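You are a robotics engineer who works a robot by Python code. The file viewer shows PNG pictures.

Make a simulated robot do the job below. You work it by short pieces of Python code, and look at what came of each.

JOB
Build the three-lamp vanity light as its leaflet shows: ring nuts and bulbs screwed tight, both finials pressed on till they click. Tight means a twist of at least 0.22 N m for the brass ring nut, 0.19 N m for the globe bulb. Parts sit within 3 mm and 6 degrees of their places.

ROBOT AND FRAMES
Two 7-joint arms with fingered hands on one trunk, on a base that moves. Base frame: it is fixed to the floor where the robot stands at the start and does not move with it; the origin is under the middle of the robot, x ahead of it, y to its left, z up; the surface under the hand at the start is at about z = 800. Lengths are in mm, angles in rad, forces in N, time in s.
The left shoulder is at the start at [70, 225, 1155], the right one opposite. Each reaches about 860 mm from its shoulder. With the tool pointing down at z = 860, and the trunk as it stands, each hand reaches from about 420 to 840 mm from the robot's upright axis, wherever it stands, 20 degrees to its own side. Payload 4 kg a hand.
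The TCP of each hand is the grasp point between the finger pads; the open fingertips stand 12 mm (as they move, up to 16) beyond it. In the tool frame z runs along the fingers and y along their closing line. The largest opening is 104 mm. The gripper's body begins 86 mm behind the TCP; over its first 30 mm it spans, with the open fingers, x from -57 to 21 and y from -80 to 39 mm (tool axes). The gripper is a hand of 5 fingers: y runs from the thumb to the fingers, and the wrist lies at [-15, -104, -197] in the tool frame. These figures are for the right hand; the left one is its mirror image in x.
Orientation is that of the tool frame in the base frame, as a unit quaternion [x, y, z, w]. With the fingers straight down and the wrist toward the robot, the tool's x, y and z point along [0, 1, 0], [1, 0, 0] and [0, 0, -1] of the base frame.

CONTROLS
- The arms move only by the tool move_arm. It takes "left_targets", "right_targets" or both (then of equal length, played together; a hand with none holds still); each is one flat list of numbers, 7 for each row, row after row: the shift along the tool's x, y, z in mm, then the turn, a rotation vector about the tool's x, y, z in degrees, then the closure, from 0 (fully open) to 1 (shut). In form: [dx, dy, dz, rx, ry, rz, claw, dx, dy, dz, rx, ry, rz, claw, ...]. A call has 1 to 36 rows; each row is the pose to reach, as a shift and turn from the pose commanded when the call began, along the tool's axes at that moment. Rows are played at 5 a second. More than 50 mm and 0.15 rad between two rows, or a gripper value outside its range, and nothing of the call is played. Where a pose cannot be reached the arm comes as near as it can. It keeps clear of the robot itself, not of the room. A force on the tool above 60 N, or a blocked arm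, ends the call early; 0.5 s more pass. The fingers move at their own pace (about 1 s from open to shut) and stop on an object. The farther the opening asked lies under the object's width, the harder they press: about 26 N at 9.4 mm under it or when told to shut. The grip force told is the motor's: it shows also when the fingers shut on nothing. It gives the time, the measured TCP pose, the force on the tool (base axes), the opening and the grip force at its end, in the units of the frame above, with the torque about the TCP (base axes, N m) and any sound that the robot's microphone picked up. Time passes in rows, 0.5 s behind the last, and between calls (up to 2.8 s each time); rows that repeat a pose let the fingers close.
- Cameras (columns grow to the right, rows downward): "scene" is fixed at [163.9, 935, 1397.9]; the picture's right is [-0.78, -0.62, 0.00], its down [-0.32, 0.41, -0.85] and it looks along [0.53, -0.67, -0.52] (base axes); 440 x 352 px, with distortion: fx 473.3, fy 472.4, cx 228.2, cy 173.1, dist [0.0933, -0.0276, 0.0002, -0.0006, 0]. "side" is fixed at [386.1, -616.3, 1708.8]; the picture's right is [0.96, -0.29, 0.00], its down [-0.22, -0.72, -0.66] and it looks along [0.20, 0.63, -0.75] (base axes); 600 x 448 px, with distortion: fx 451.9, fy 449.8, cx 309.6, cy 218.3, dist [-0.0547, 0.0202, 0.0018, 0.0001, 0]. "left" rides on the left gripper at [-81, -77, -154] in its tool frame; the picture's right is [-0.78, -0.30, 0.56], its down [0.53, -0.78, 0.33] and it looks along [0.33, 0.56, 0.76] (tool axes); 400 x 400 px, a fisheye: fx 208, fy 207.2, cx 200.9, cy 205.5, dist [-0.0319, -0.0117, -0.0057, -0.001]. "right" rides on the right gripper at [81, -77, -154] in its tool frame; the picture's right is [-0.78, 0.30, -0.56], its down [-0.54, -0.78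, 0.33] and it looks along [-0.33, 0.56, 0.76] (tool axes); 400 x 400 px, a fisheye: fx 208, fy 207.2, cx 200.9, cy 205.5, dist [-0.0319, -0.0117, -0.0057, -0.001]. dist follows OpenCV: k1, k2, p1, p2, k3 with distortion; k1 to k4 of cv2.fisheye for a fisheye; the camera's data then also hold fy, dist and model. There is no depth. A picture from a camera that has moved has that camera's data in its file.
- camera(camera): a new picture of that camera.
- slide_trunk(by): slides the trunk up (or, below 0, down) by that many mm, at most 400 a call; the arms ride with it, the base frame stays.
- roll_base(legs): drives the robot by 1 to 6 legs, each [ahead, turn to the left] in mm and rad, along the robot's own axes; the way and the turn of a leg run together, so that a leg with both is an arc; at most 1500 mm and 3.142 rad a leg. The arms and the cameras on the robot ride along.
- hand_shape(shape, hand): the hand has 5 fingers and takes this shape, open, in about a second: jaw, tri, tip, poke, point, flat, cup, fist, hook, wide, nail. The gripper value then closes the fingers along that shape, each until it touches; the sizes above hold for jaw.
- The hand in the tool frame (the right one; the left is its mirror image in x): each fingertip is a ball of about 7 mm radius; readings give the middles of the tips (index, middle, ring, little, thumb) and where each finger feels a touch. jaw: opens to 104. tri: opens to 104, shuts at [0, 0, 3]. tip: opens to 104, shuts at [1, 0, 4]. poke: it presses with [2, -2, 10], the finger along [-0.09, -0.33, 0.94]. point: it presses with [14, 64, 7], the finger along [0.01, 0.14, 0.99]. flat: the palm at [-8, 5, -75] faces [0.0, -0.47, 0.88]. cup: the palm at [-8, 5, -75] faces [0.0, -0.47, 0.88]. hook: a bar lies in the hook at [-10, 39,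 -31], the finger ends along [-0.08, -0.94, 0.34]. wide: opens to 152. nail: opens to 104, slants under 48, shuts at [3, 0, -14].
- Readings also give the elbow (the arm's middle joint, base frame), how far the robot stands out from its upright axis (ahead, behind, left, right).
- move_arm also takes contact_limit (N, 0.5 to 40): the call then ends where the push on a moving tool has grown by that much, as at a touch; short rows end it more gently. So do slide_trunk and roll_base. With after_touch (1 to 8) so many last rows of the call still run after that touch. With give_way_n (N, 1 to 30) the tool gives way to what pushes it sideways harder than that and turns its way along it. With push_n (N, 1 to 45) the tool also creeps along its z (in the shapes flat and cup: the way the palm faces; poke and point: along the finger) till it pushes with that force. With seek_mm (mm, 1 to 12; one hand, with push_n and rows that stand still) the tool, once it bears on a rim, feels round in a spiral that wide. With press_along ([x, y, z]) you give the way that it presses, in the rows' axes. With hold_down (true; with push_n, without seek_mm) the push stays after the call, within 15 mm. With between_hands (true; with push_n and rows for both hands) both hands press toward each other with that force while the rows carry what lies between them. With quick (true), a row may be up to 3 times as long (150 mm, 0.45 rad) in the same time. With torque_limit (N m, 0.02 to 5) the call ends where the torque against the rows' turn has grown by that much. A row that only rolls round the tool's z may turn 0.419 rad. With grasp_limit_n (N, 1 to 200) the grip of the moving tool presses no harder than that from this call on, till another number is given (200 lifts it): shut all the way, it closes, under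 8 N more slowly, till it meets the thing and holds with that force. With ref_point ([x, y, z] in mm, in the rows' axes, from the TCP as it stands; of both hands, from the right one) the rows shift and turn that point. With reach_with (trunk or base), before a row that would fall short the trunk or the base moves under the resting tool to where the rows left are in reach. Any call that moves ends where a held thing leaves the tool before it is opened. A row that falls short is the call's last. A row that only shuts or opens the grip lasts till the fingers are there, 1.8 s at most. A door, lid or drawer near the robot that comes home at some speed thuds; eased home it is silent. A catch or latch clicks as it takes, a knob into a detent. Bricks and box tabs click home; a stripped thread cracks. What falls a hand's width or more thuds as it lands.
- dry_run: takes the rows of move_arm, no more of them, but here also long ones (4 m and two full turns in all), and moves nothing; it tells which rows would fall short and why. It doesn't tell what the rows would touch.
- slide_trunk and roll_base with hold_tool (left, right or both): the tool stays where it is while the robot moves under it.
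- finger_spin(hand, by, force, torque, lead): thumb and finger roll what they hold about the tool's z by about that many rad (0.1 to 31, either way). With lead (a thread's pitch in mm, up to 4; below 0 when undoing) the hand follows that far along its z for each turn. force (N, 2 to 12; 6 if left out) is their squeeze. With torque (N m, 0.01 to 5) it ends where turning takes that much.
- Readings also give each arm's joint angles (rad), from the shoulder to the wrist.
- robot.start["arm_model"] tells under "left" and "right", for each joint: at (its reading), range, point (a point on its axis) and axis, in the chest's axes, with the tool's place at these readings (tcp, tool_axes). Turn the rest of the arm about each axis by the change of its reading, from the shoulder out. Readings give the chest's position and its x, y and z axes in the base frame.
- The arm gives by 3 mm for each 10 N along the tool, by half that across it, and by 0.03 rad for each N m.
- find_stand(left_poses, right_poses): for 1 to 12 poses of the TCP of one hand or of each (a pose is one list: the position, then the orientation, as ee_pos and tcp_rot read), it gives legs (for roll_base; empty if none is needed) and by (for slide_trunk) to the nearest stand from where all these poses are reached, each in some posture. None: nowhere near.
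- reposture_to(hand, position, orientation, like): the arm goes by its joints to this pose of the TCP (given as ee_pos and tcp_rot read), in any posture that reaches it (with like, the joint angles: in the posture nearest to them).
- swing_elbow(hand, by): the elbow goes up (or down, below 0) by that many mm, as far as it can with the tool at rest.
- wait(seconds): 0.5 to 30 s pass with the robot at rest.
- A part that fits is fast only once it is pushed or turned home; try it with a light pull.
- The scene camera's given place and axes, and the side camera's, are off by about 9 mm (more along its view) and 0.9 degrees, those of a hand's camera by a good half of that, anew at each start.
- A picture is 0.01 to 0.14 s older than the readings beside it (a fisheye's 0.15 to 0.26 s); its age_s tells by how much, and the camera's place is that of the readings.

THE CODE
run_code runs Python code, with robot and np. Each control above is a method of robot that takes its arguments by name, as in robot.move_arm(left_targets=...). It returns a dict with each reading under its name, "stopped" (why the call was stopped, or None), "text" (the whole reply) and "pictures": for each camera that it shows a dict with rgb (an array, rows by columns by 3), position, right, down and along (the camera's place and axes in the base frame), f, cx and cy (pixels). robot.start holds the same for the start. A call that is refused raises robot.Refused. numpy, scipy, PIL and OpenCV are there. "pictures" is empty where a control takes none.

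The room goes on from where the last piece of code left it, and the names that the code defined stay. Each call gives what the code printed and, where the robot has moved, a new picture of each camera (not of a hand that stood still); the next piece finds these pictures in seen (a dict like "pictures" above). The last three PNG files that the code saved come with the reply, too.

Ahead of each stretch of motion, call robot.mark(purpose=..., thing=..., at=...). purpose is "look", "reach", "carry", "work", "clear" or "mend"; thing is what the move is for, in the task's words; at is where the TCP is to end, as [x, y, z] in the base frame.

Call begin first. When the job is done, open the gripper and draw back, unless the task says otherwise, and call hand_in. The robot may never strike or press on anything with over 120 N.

Request:
begin()

```text
The code runs in /workdir/runs/start0.
clock: 0.0
left_ee_pos: [426.1, 440.7, 1132.0]
left_tcp_rot: [0.707, 0.707, 0.001, 0.0]
left_force: [-0.8, -0.4, 0.7]
left_wrist_torque: [-0.02, 0.02, 0.01]
left_opening: 103.7
left_grip_force: 0.1
left_shape: jaw
left_fingertips: [[-6.2, 58.8, 3.7], [10.9, 59.1, 4.1], [27.8, 60.6, 0.4], [42.2, 58.1, -19.3], [-0.8, -59.1, 2.6]]
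left_joint angles: [0.384, 1.48, 0.284, 1.984, 1.499, -1.627, 0.387]
left_elbow: [99.3, 552.0, 1140.2]
right_ee_pos: [502.7, -73.1, 1092.5]
right_tcp_rot: [0.707, 0.707, 0.0, 0.0]
right_force: [-0.1, 0.9, 0.5]
right_wrist_torque: [0.0, -0.02, -0.03]
right_opening: 103.7
right_grip_force: 0.0
right_shape: jaw
right_fingertips: [[6.3, 58.2, 2.9], [-11.0, 58.2, 3.6], [-27.7, 58.7, 0.2], [-43.0, 57.0, -18.5], [-0.4, -59.2, 2.0]]
right_joint angles: [1.623, 0.527, -1.18, 1.998, -2.016, 1.826, -1.831]
right_elbow: [363.6, -372.8, 1180.5]
trunk travel left (down, up): [-650.0, 290.0]
robot x, y, heading: [-1.0, -1.2, 0.004]
stands out: [578.0, 270.0, 621.0, 447.0]
chest position: [-0.6, 0.0, 1154.7]
chest axes: [[1.0, 0.0, -0.0002], [0.0, 1.0, -0.0001], [0.0002, 0.0001, 1.0]]
at 0 s; pictures: scene, right, left, side
```

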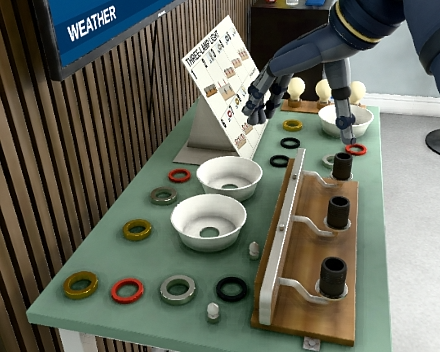

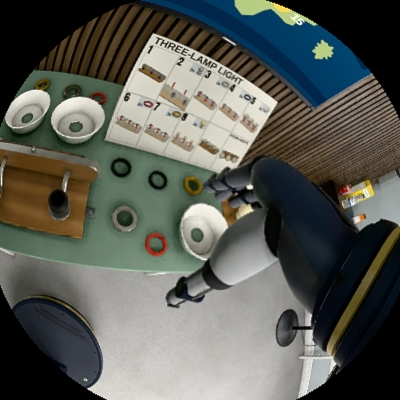

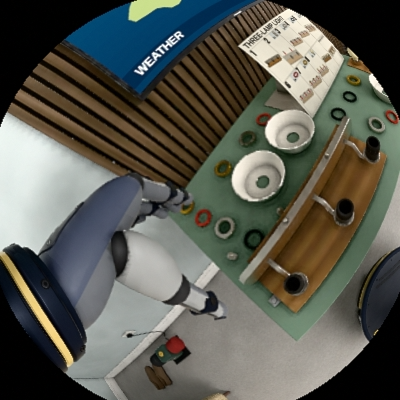

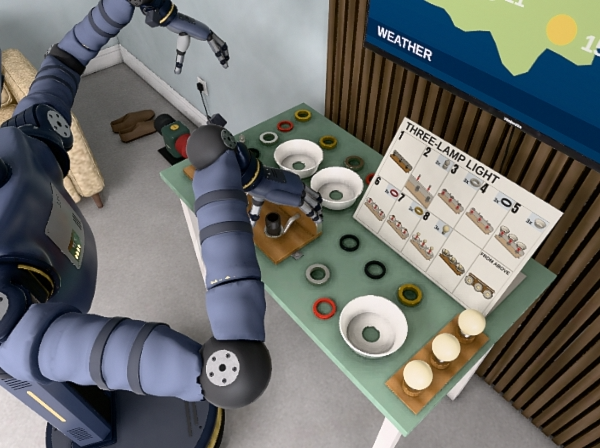

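```python
import cv2
from PIL import Image
print(robot.start.keys())
P=robot.start['pictures']
for k,v in P.items():
    print(k,{a:(b if a!='rgb' else b.shape) for a,b in v.items()})
    Image.fromarray(v['rgb']).save(f'start_{k}.png')
def crop(p,box,s,name):
    im=Image.fromarray(p['rgb']).crop(box)
    im=im.resize((int(im.width*s),int(im.height*s)),Image.LANCZOS); im.save(name)
crop(P['side'],(345,105,575,325),5,'a.png')
crop(P['right'],(95,25,290,185),6,'b.png')
crop(P['scene'],(0,0,440,352),3,'c.png')
print(robot.start['arm_model'])
```

```text
dict_keys(['stopped', 'text', 'clock', 'left_ee_pos', 'left_tcp_rot', 'left_force', 'left_wrist_torque', 'left_opening', 'left_grip_force', 'left_shape', 'left_fingertips', 'left_joint angles', 'left_elbow', 'right_ee_pos', 'right_tcp_rot', 'right_force', 'right_wrist_torque', 'right_opening', 'right_grip_force', 'right_shape', 'right_fingertips', 'right_joint angles', 'right_elbow', 'trunk travel left (down, up)', 'robot x, y, heading', 'stands out', 'chest position', 'chest axes', 'pictures', 'arm_model'])
scene {'position': array([ 163.9,  935. , 1397.9]), 'right': array([-0.7844, -0.6203,  0.    ]), 'down': array([-0.3238,  0.4095, -0.8529]), 'along': array([ 0.529 , -0.669 , -0.5221]), 'f': 473.3, 'cx': 228.2, 'cy': 173.1, 'fy': 472.4, 'dist': array([ 0.0933, -0.0276,  0.0002, -0.0006,  0.    ]), 'model': 'radial', 'age_s': 0.041, 'rgb': (352, 440, 3)}
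right {'position': array([ 424.3,    9.8, 1249. ]), 'right': array([ 0.2955, -0.7754,  0.558 ]), 'down': array([-0.7764, -0.5352, -0.3327]), 'along': array([ 0.5566, -0.3349, -0.7603]), 'f': 208.0, 'cx': 200.9, 'cy': 205.5, 'fy': 207.2, 'dist': array([-0.0319, -0.0117, -0.0057, -0.001 ]), 'model': 'fisheye', 'age_s': 0.23, 'rgb': (400, 400, 3)}
left {'position': array([ 350.4,  359.9, 1286.4]), 'right': array([-0.2961, -0.777 , -0.5556]), 'down': array([-0.7776,  0.5338, -0.3321]), 'along': array([ 0.5546,  0.3337, -0.7623]), 'f': 208.0, 'cx': 200.9, 'cy': 205.5, 'fy': 207.2, 'dist': array([-0.0319, -0.0117, -0.0057, -0.001 ]), 'model': 'fisheye', 'age_s': 0.198, 'rgb': (400, 400, 3)}
side {'position': array([ 386.1, -616.3, 1708.8]), 'right': array([ 0.9557, -0.2942,  0.    ]), 'down': array([-0.2201, -0.7152, -0.6634]), 'along': array([ 0.1952,  0.634 , -0.7483]), 'f': 451.9, 'cx': 309.6, 'cy': 218.3, 'fy': 449.8, 'dist': array([-0.0547,  0.0202,  0.0018,  0.0001,  0.    ]), 'model': 'radial', 'age_s': 0.081, 'rgb': (448, 600, 3)}
{'left': {'at': [0.3838, 1.47969, 0.28519, 1.98479, 1.49941, -1.6263, 0.38746], 'range': [[-1.15192, 2.96706], [-0.40143, 2.56563], [-2.56563, 2.56563], [0.03491, 2.51327], [-2.86234, 2.86234], [-2.00713, 2.00713], [-3.00197, 3.00197]], 'point': [[69.8, 154.8, 0.1], [69.8, 224.8, 0.1], [73.2, 323.4, -8.2], [96.8, 554.0, -15.3], [173.6, 535.0, 47.7], [322.2, 455.4, 174.4], [355.3, 455.4, 130.5]], 'axis': [[0.0, -1.0, -0.0001], [0.9272, -0.0001, 0.3746], [-0.0341, -0.9959, 0.0842], [0.6188, -0.0872, -0.7807], [-0.7048, 0.3773, -0.6008], [-0.3019, -0.9258, -0.2273], [-0.6019, 0.0002, 0.7986]], 'slides': [False, False, False, False, False, False, False], 'tcp': [426.6, 440.4, -22.8], 'tool_axes': [[0.0002, 1.0, -0.0001], [1.0, -0.0002, 0.0001], [0.0001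, -0.0001, -1.0]]}, 'right': {'at': [1.62263, 0.52726, -1.17932, 1.99805, -2.0162, 1.82474, -1.83068], 'range': [[-1.15192, 2.96706], [-0.40143, 2.56563], [-2.56563, 2.56563], [0.03491, 2.51327], [-2.86234, 2.86234], [-2.00713, 2.00713], [-3.00197, 3.00197]], 'point': [[69.8, -155.2, 0.1], [69.8, -225.2, 0.0], [155.3, -275.0, 4.5], [363.5, -375.3, 22.9], [387.6, -285.0, 61.8], [397.5, -87.8, 135.7], [430.6, -87.8, 91.8]], 'axis': [[0.0, -1.0, -0.0001], [0.0519, 0.0001, -0.9987], [0.863, -0.5032, 0.0448], [-0.2397, -0.3298, 0.9131], [0.0471, 0.9355, 0.3503], [-0.7718, 0.2567, -0.5818], [0.602, 0.0001, -0.7985]], 'slides': [False, False, False, False, False, False, False], 'tcp': [502.0, -72.8, -61.5], 'tool_axes': [[-0.0003, 1.0, -0.0001], [1.0, 0.0003, 0.0002], [0.0002, -0.0001, -1.0]]}}
at 0 s; pictures: a.png, b.png, c.png
```

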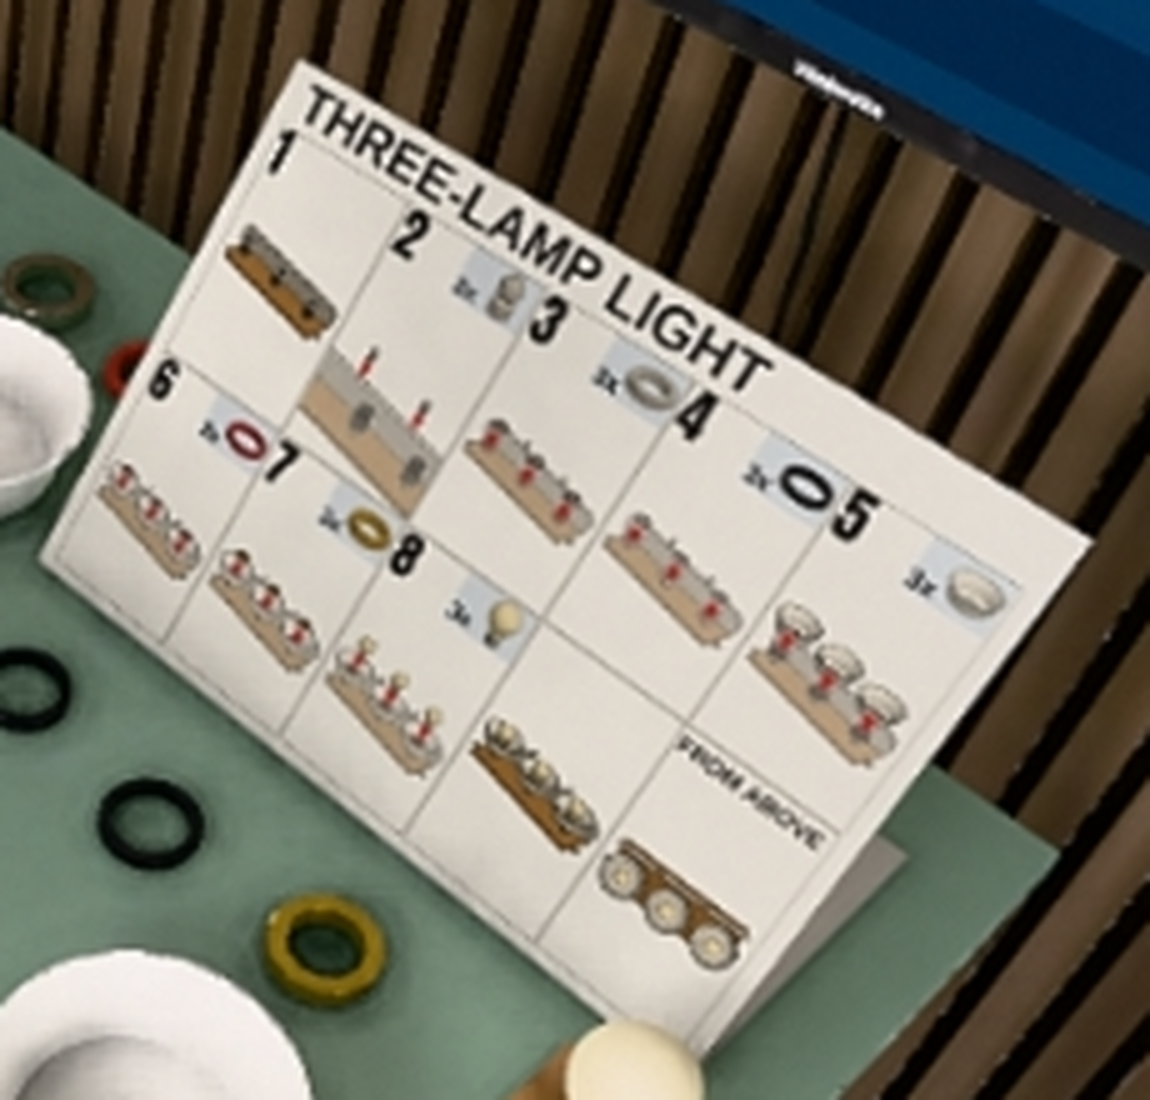

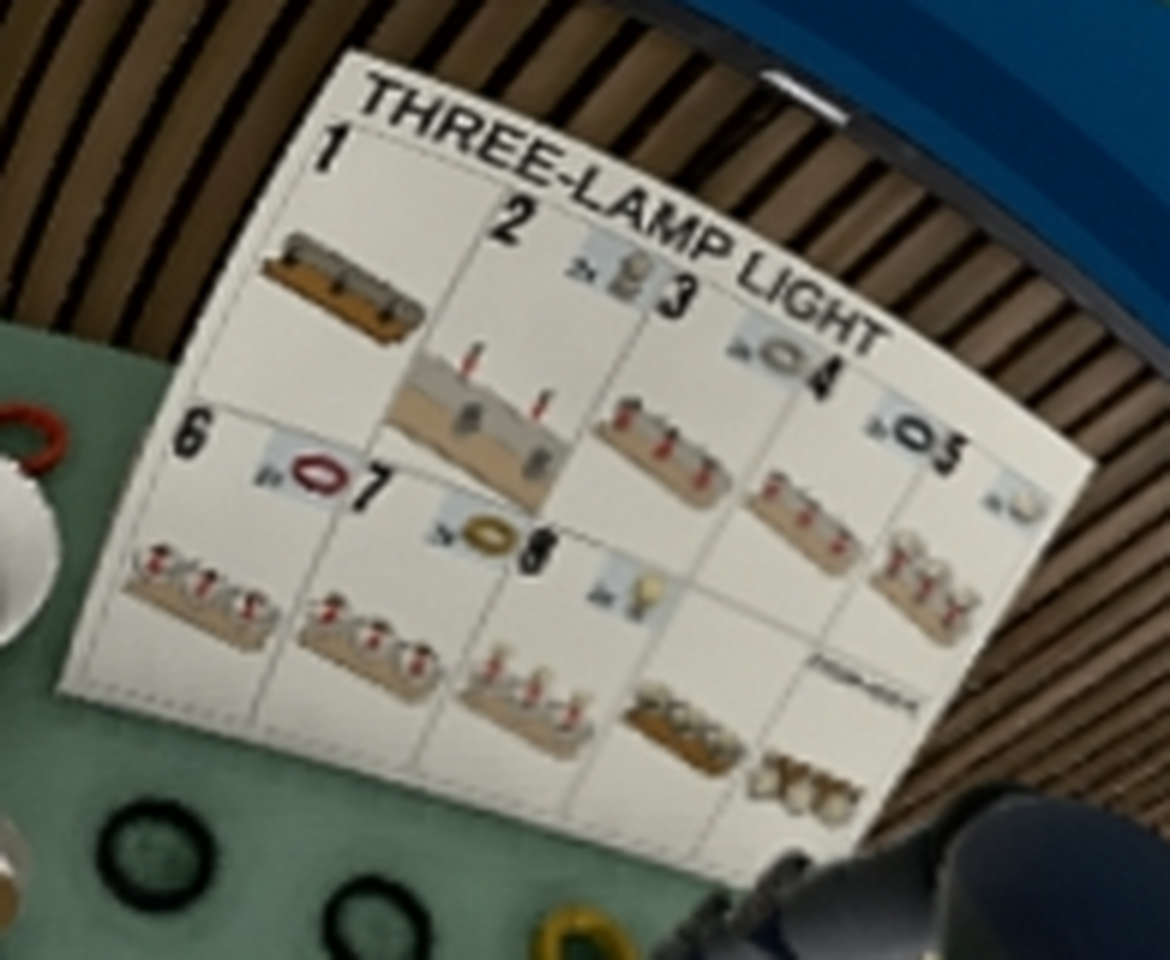

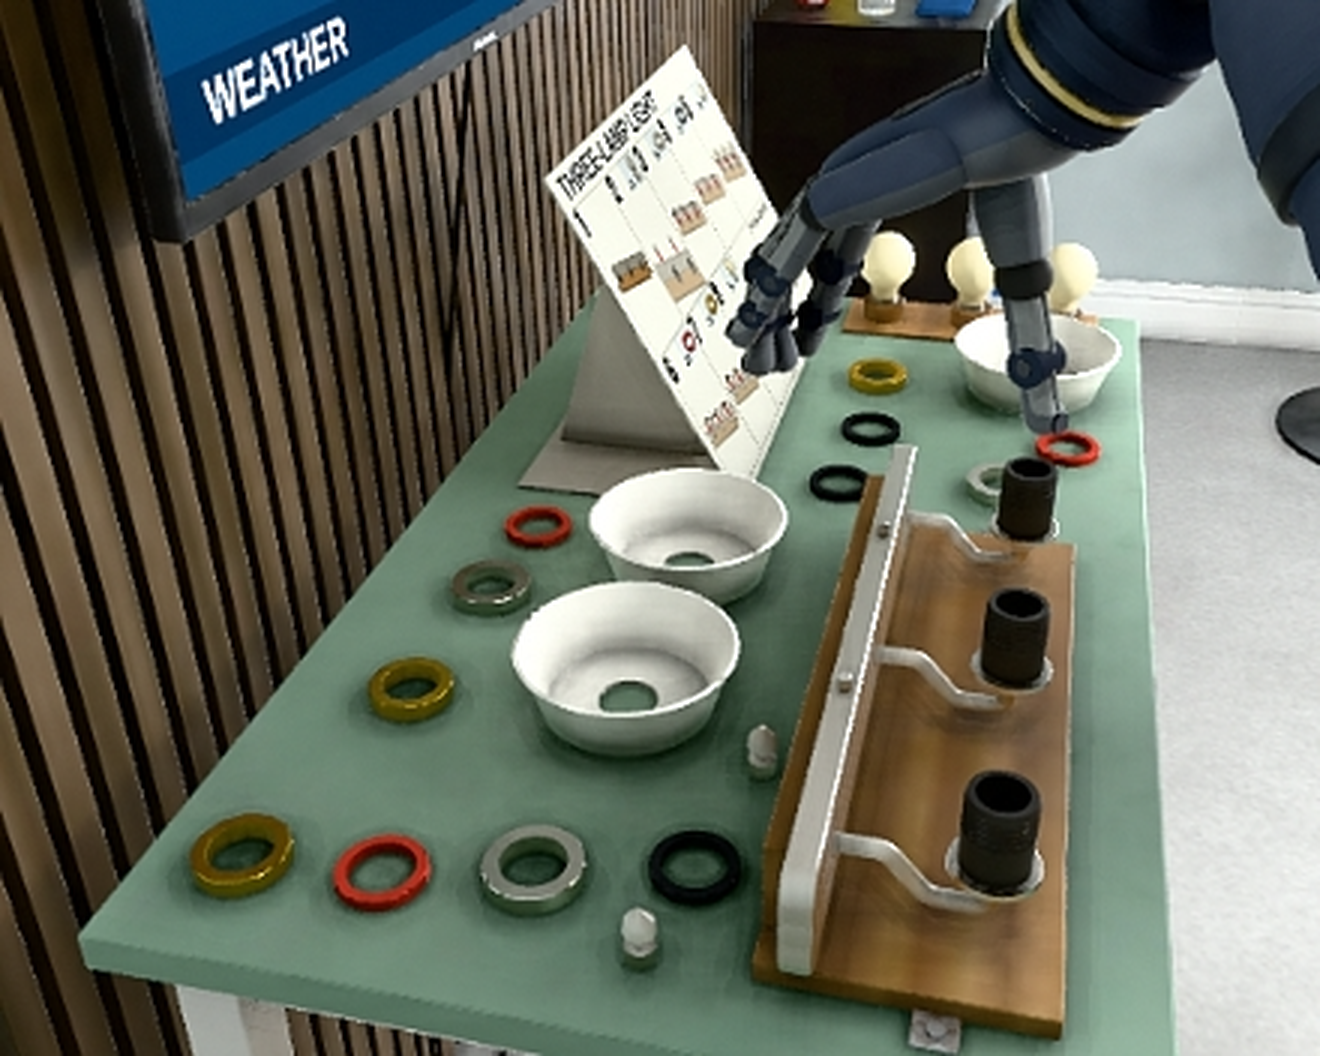

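```python
crop(P['side'],(150,90,390,290),5,'a.png')
crop(P['side'],(280,220,520,430),5,'b.png')
crop(P['left'],(170,60,400,350),4,'c.png')
```

```text
at 0 s; pictures: a.png, b.png, c.png
```

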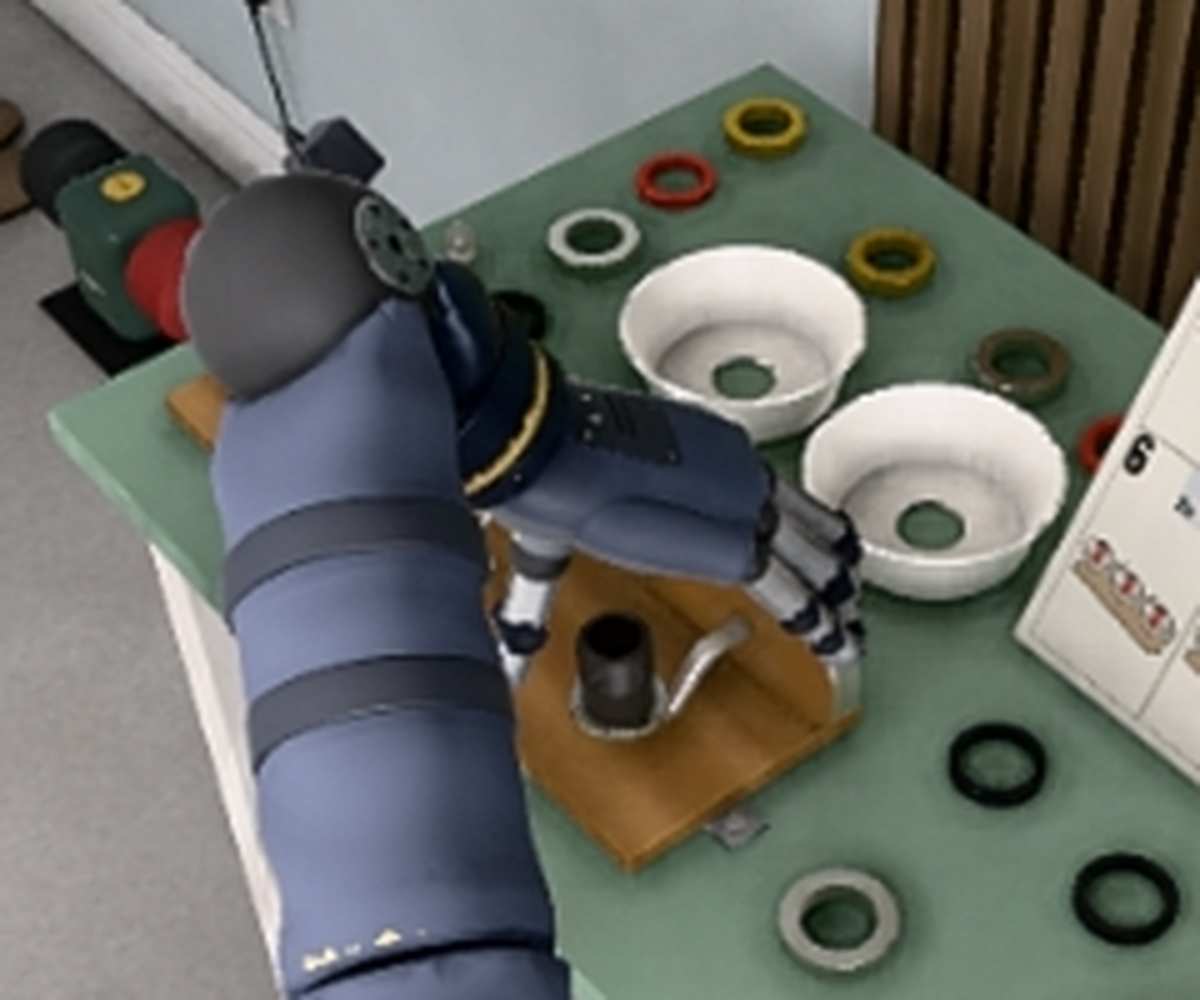

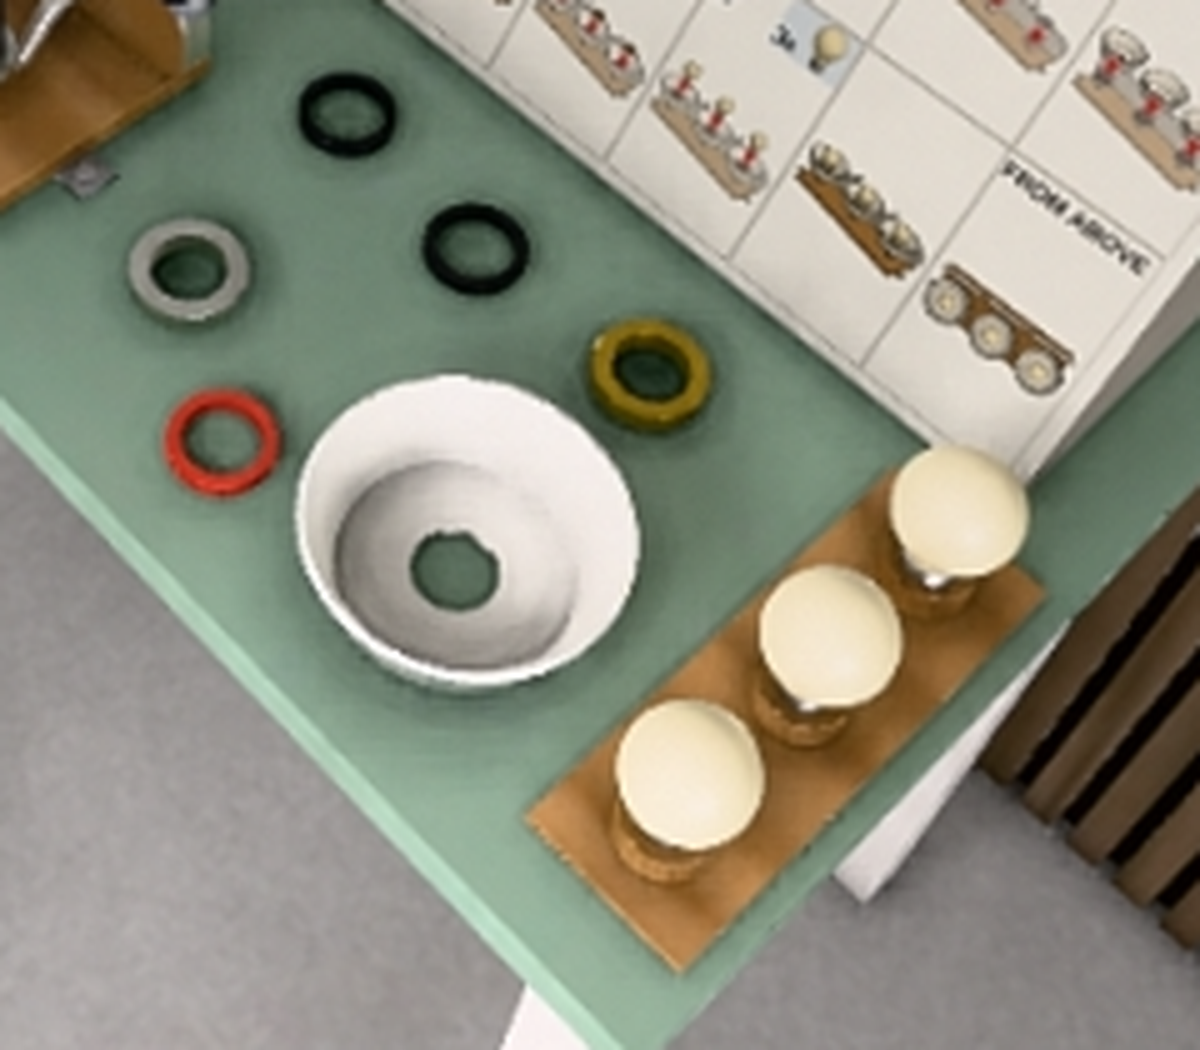

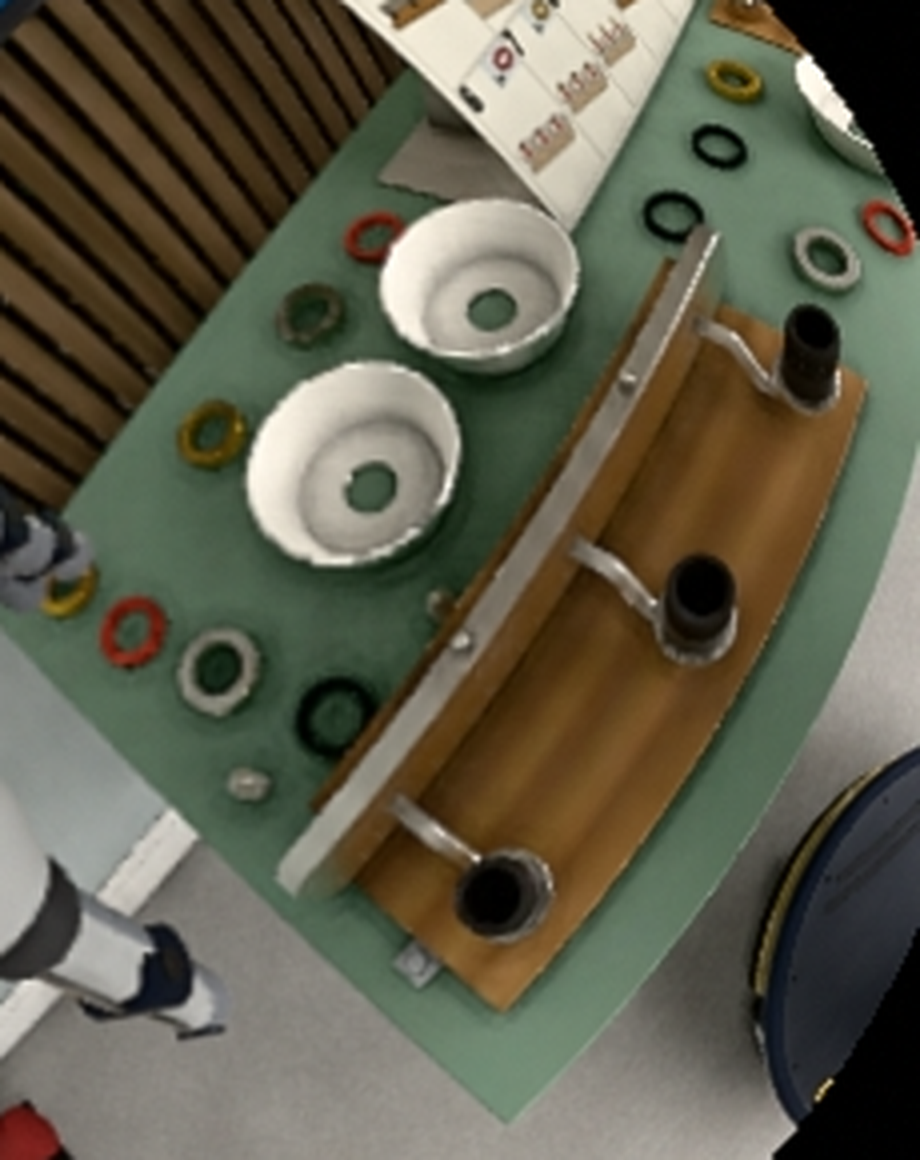

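```python
from scipy.spatial.transform import Rotation as Rot
from scipy.optimize import least_squares
np.set_printoptions(precision=2,suppress=True,linewidth=160)
def camR(p):
    R=np.array([p['right'],p['down'],p['along']],float).T
    u,s,vt=np.linalg.svd(R); return u@vt
def proj_c(p,Xc):
    Xc=np.atleast_2d(Xc); d=p['dist']
    if p['model']=='fisheye':
        r=np.hypot(Xc[:,0],Xc[:,1]); th=np.arctan2(r,Xc[:,2])
        td=th*(1+d[0]*th**2+d[1]*th**4+d[2]*th**6+d[3]*th**8)
        s=td/np.maximum(r,1e-9); x=Xc[:,0]*s; y=Xc[:,1]*s
    else:
        a=Xc[:,0]/Xc[:,2]; b=Xc[:,1]/Xc[:,2]; r2=a*a+b*b
        k=1+d[0]*r2+d[1]*r2**2+d[4]*r2**3
        x=a*k+2*d[2]*a*b+d[3]*(r2+2*a*a); y=b*k+d[2]*(r2+2*b*b)+2*d[3]*a*b
    return np.c_[p['f']*x+p['cx'],p['fy']*y+p['cy']]
def pose(p,c=None):
    R=camR(p); t=np.array(p['position'],float)
    if c is not None:
        t=t+R@c[:3]; R=R@Rot.from_rotvec(c[3:6]).as_matrix()
    return R,t
def proj(p,X,c=None):
    R,t=pose(p,c); return proj_c(p,(np.atleast_2d(X)-t)@R)
def ray(p,uv,c=None):
    R,t=pose(p,c); uv=np.atleast_2d(np.array(uv,float))
    K=np.array([[p['f'],0,p['cx']],[0,p['fy'],p['cy']],[0,0,1]])
    if p['model']=='fisheye':
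        x=(uv[:,0]-p['cx'])/p['f']; y=(uv[:,1]-p['cy'])/p['fy']; td=np.hypot(x,y); th=td.copy(); d=p['dist']
        for i in range(30): th=td/(1+d[0]*th**2+d[1]*th**4+d[2]*th**6+d[3]*th**8)
        s=np.sin(th)/np.maximum(td,1e-9); v=np.c_[x*s,y*s,np.cos(th)]
    else:
        n=cv2.undistortPoints(uv.reshape(-1,1,2),K,np.array(p['dist'],float)).reshape(-1,2); v=np.c_[n,np.ones(len(n))]
        v/=np.linalg.norm(v,axis=1)[:,None]
    return t,v@R.T
def onz(p,uv,z,c=None):
    t,v=ray(p,uv,c); return t+v*((z-t[2])/v[:,2])[:,None]
def tri(obs):
    A=np.zeros((3,3)); b=np.zeros(3)
    for o in obs:
        t,v=ray(*o); v=v[0]; M=np.eye(3)-np.outer(v,v); A+=M; b+=M@t
    X=np.linalg.solve(A,b)
    return X,[ (proj(o[0],X,*(o[2:]))[0]-o[1]) for o in obs]
def cv(box,s,uv): return (np.array(box[:2])+np.array(uv)/s-0.5)
sc=lambda u,v:cv((0,0),3,(u,v)); sa=lambda u,v:cv((150,90),5,(u,v)); sb=lambda u,v:cv((280,220),5,(u,v)); lc=lambda u,v:cv((170,60),4,(u,v)); rr=lambda u,v:np.array([u,v],float)
OB={
'brassA':dict(scene=sc(242,851),side=sa(765,124)),
'redA':dict(scene=sc(382,870),side=sa(677,179),left=lc(133,632)),
'steelA':dict(scene=sc(533,864),side=sa(594,237),left=lc(219,670)),
'blackA':dict(scene=sc(695,866),left=lc(337,717)),
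'brassB':dict(scene=sc(411,684),side=sa(891,258),left=lc(212,433)),
'steelB':dict(scene=sc(491,583),side=sa(1021,362),left=lc(311,314)),
'redB':dict(scene=sc(538,525),left=lc(377,237)),
'blackB':dict(scene=sc(840,482),side=sb(347,114),left=lc(674,216),right=rr(121,167.5)),
'blackC':dict(scene=sc(871,428),side=sb(475,248),left=lc(719,146),right=rr(158,179.5)),
'brassC':dict(scene=sc(877,373),side=sb(650,372),left=lc(733,79),right=rr(193,185)),
'steelC':dict(side=sb(189,268),left=lc(827,259),right=rr(124,218)),
'redC':dict(scene=sc(1067,447),side=sb(223,442),left=lc(890,227),right=rr(155,243.5)),
'shA':dict(scene=sc(628,697),side=sa(744,378),left=lc(370,487)),
'shB':dict(side=sa(930,525),left=lc(491,310)),
'shC':dict(side=sb(455,571),right=rr(199,238)),
'sock1':dict(scene=sc(1002,792),left=lc(491,897)),
'sock2':dict(scene=sc(1018,603),left=lc(700,587)),
'sock3':dict(scene=sc(1029,468),left=lc(812,328),side=sa(611,637)),
'stud1':dict(scene=sc(846,680),left=lc(460,641)),
'stud2':dict(scene=sc(884,526),left=lc(628,381)),
'fin1':dict(scene=sc(638,925),left=lc(247,783),side=sa(459,237)),
'fin2':dict(scene=sc(762,740),left=lc(440,601)),
'bulb1':dict(scene=sc(887,260),side=sb(959,511)),
'bulb2':dict(scene=sc(974,265),side=sb(830,636)),
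'bulb3':dict(scene=sc(1070,270),side=sb(690,774)),
'tc1':dict(scene=sc(80,935),side=sa(767,64)),
'tc2':dict(side=sa(50,412),left=lc(510,1123)),
'bc1':dict(scene=sc(1062,1022),left=lc(503,1008),side=sa(166,398)),
}
for k,o in OB.items():
    X,r=tri([(P[c],uv) for c,uv in o.items()]); print(k,X,np.array(r).ravel())
```

```text
brassA [741.35 615.9  800.18] [ 0.77  0.65  0.33 -0.39]
redA [666.82 578.49 798.6 ] [-0.03  1.67 -0.4  -0.77  0.65 -1.11]
steelA [598.3  526.13 804.64] [-0.05  1.34 -0.35 -0.64  0.61 -0.98]
blackA [524.84 468.98 805.88] [ 0.5   0.33 -0.27 -0.29]
brassB [777.09 454.85 801.8 ] [ 0.64  1.78  0.3  -1.14  0.56 -0.64]
steelB [820.52 336.05 802.  ] [ 0.75  1.76  0.44 -1.11  0.35 -0.65]
redB [851.74 252.54 802.74] [ 0.68  0.86 -0.53 -0.59]
blackB [700.04  49.36 803.25] [ 0.12  1.33  1.24 -2.48 -0.22 -1.06 -0.31  2.88]
blackC [731.41 -48.2  803.79] [-0.06  1.2   1.63 -2.77 -0.25 -1.02 -0.51  3.24]
brassC [ 782.15 -140.49  807.26] [ 0.14  1.43  2.05 -2.96 -0.11 -0.99 -0.66  2.7 ]
steelC [591.05 -22.94 805.78] [ 1.11 -1.43 -0.87 -0.47 -0.23  3.3 ]
redC [ 577.48 -116.52  805.6 ] [-0.2   1.69  1.21 -2.53 -0.58 -1.05  0.77  3.51]
shA [656.07 374.04 799.69] [ 0.3   1.73  0.23 -1.13  0.87 -0.79]
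shB [723.35 224.49 795.02] [ 0.49 -0.51  0.52  0.45]
shC [ 652.46 -212.73  807.98] [ 1.39 -1.07 -0.44  1.39]
sock1 [372.97 415.25 909.83] [ 0.6   0.2  -0.32 -0.34]
sock2 [442.43 261.71 910.84] [ 0.53  0.18 -0.36 -0.34]
sock3 [514.28 100.75 902.9 ] [ 0.89  2.    0.64 -0.91  0.99 -1.26]
stud1 [490.79 375.02 898.64] [ 0.06  0.03 -0.04 -0.04]
stud2 [558.76 220.48 899.6 ] [ 0.84  0.53 -0.66 -0.65]
fin1 [513.11 533.41 818.88] [ 0.34  1.54  0.4  -1.31 -0.48 -0.58]
fin2 [545.71 376.32 826.23] [ 0.23  0.15 -0.14 -0.15]
bulb1 [ 852.17 -273.59  863.16] [ 1.73  1.38  2.37 -2.17]
bulb2 [ 772.18 -308.91  865.98] [ 1.97  1.36  2.72 -2.31]
bulb3 [ 689.42 -346.38  870.24] [ 1.51  0.87  2.1  -1.63]
tc1 [768.46 701.72 788.53] [ 1.11  0.93  0.41 -0.52]
tc2 [245.27 471.09 794.59] [-1.43 -0.03 -0.32 -1.49]
bc1 [316.3  444.69 811.51] [-1.12  0.89  0.94 -1.29 -1.09 -0.55]
at 0 s; pictures: none, as the robot has not moved
```

```python
def zoom(p,box,s,gam=1.0):
    a=p['rgb'][box[1]:box[3],box[0]:box[2]].astype(np.float32)/255
    a=cv2.resize(a,None,fx=s,fy=s,interpolation=cv2.INTER_CUBIC)
    return (np.clip(a,0,1)**gam*255).astype(np.uint8)
def save(a,n): Image.fromarray(a).save(n)
save(zoom(P['scene'],(195,190,365,345),7,0.7),'a.png')
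save(zoom(P['scene'],(55,150,275,315),6,0.8),'b.png')
save(zoom(P['right'],(0,70,240,270),5,0.8),'c.png')
```

```text
at 0 s; pictures: a.png, b.png, c.png
```

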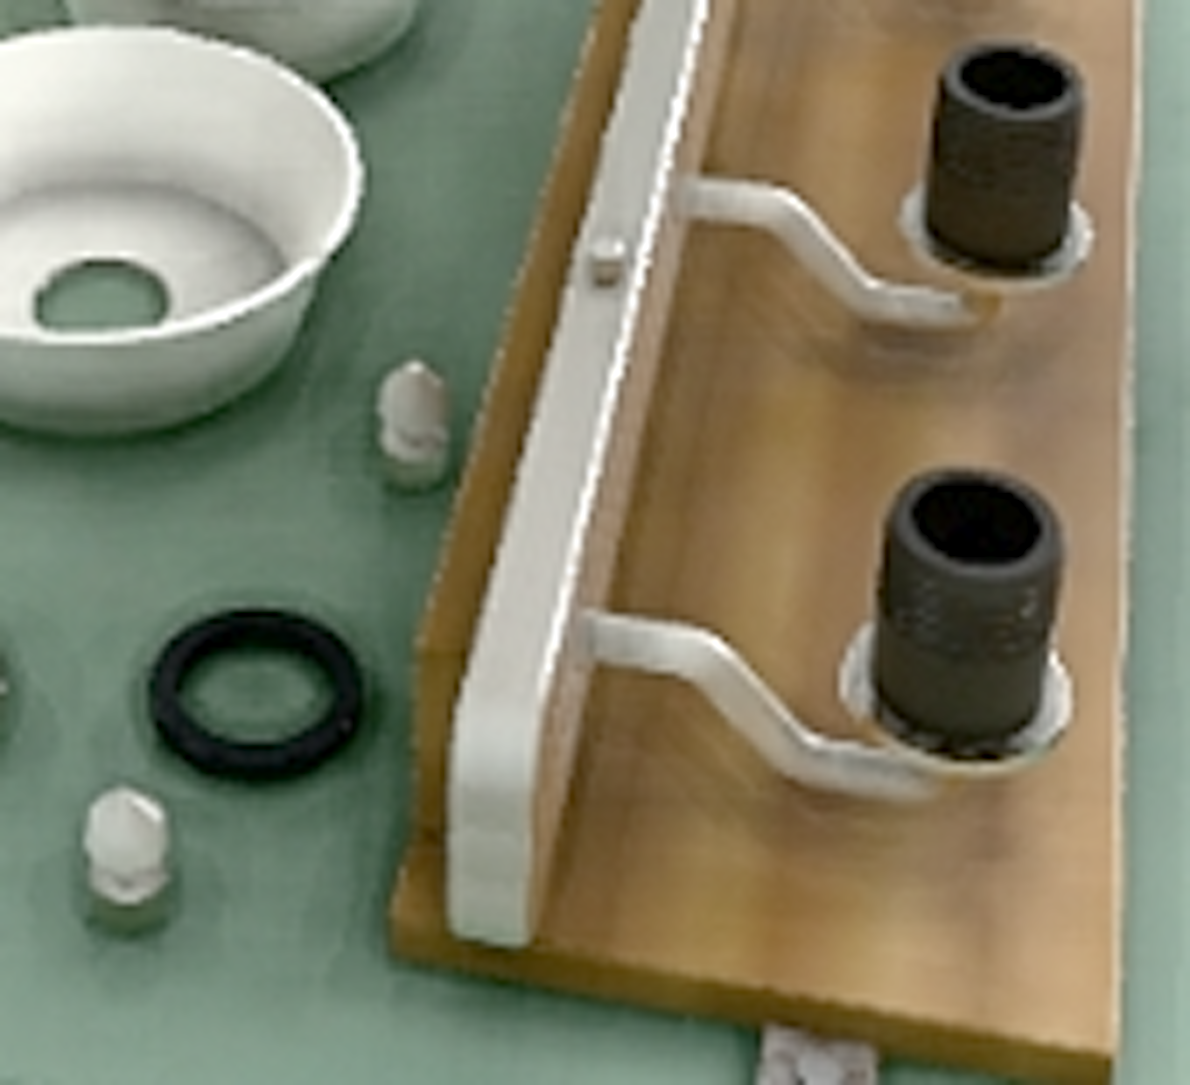

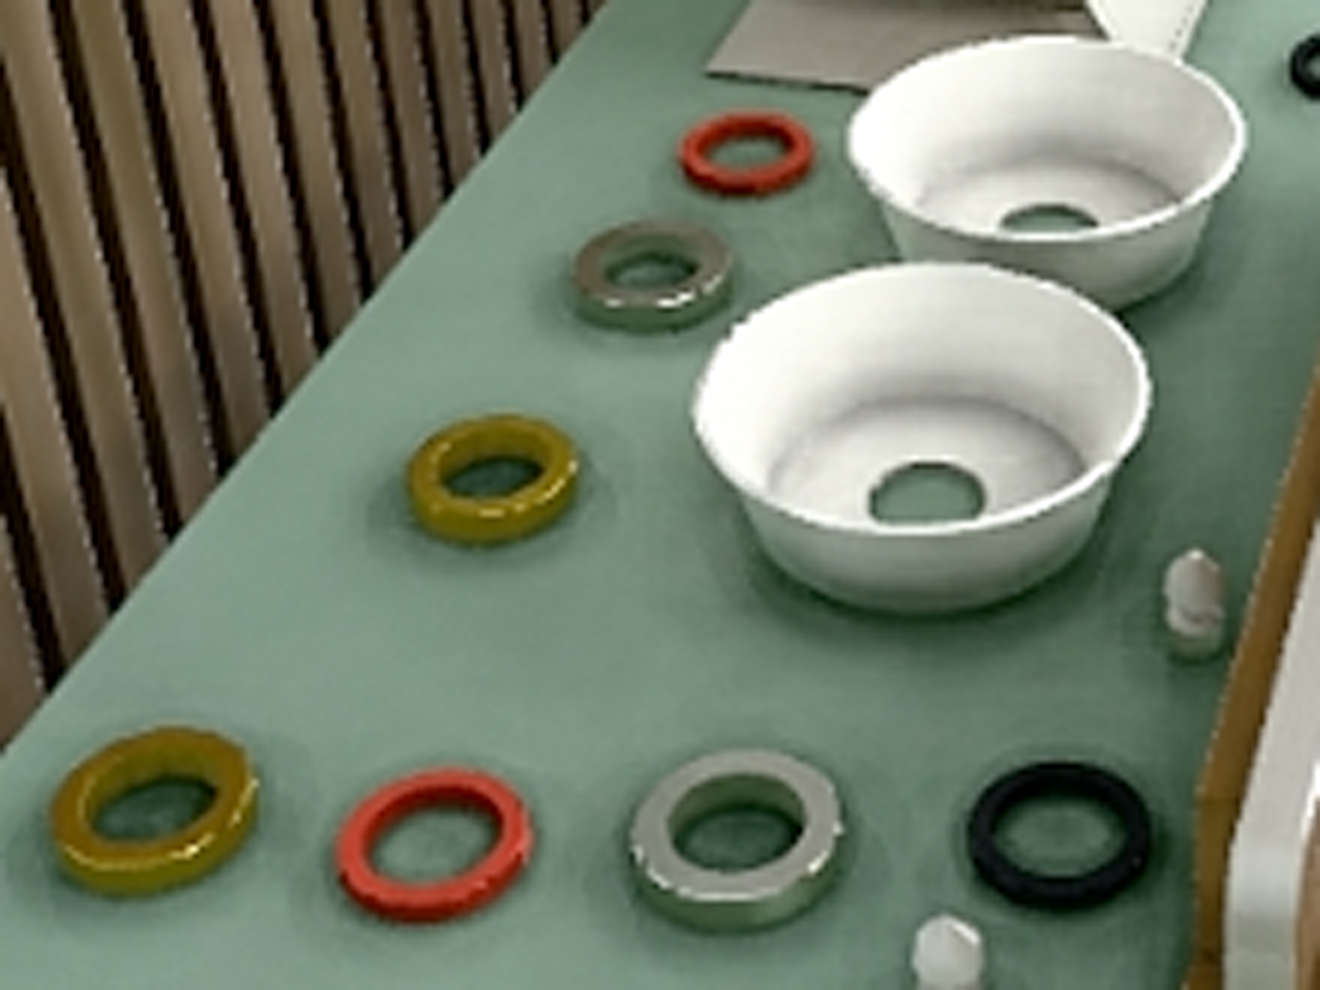

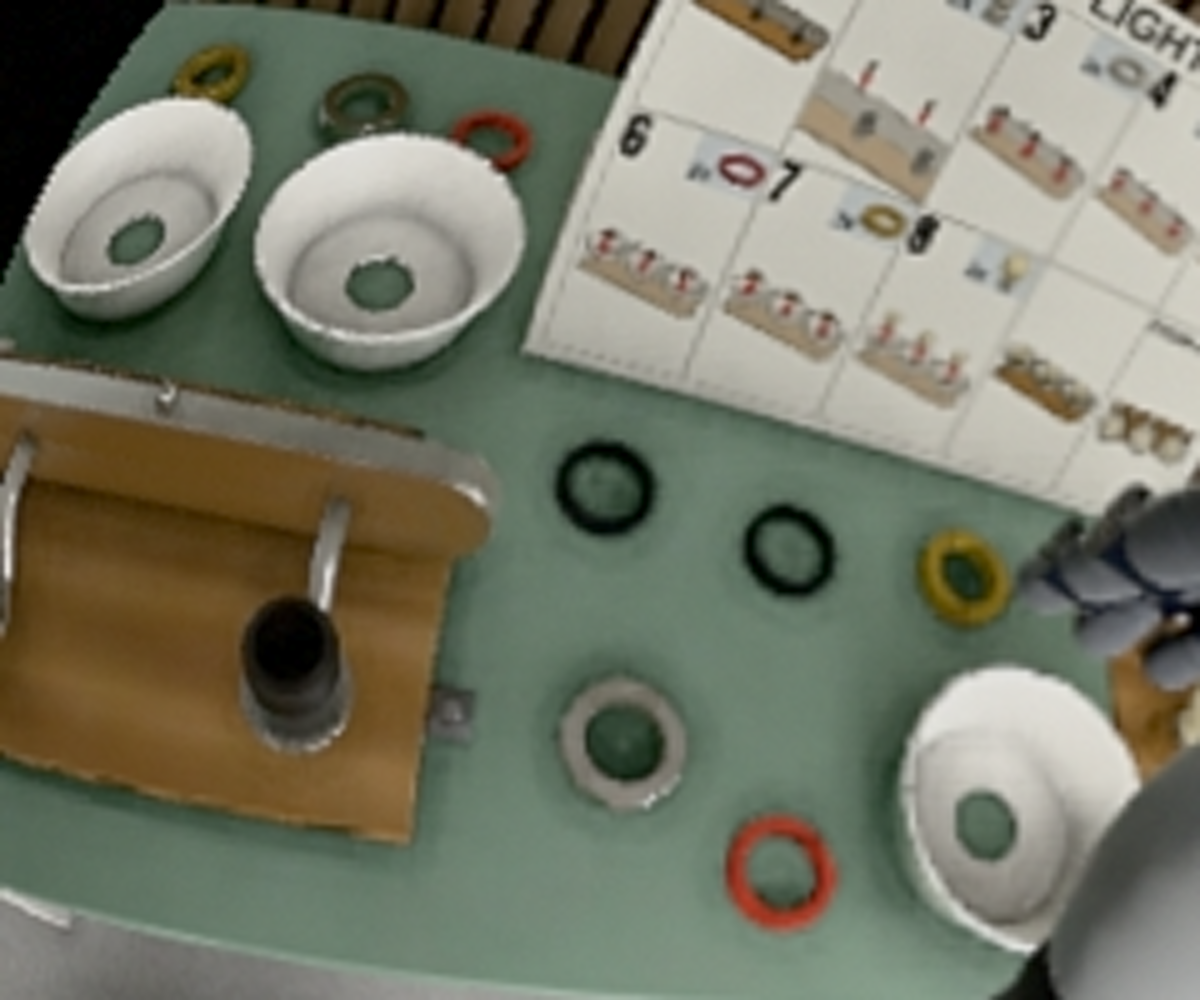

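```python
def tile(items,r=14,s=10,cols=4,gam=0.8):
    T=[]
    for p,uv in items:
        u,v=int(round(uv[0])),int(round(uv[1]))
        a=cv2.copyMakeBorder(p['rgb'],60,60,60,60,cv2.BORDER_CONSTANT)
        T.append(zoom({'rgb':a},(u-r+60,v-r+60,u+r+60,v+r+60),s,gam))
    while len(T)%cols: T.append(np.zeros_like(T[0]))
    return np.vstack([np.hstack(T[i:i+cols]) for i in range(0,len(T),cols)])
it=[]
for X in ([656,374,801],[723,224,801],[652,-212,803]):
    for c in ('scene','side','left','right'):
        it.append((P[c],np.clip(proj(P[c],X)[0],0,np.array(P[c]['rgb'].shape[1::-1])-1)))
save(tile(it,14,11,4,1.2),'a.png')
it=[]
for X in ([373,415,890],[442,262,890],[514,101,890]):
    for c in ('scene','side','left','right'):
        it.append((P[c],np.clip(proj(P[c],X)[0],0,np.array(P[c]['rgb'].shape[1::-1])-1)))
save(tile(it,26,6,4,0.55),'b.png')
save(zoom(P['side'],(405,140,545,250),9,1.2),'c.png')
```

```text
at 0 s; pictures: a.png, b.png, c.png
```

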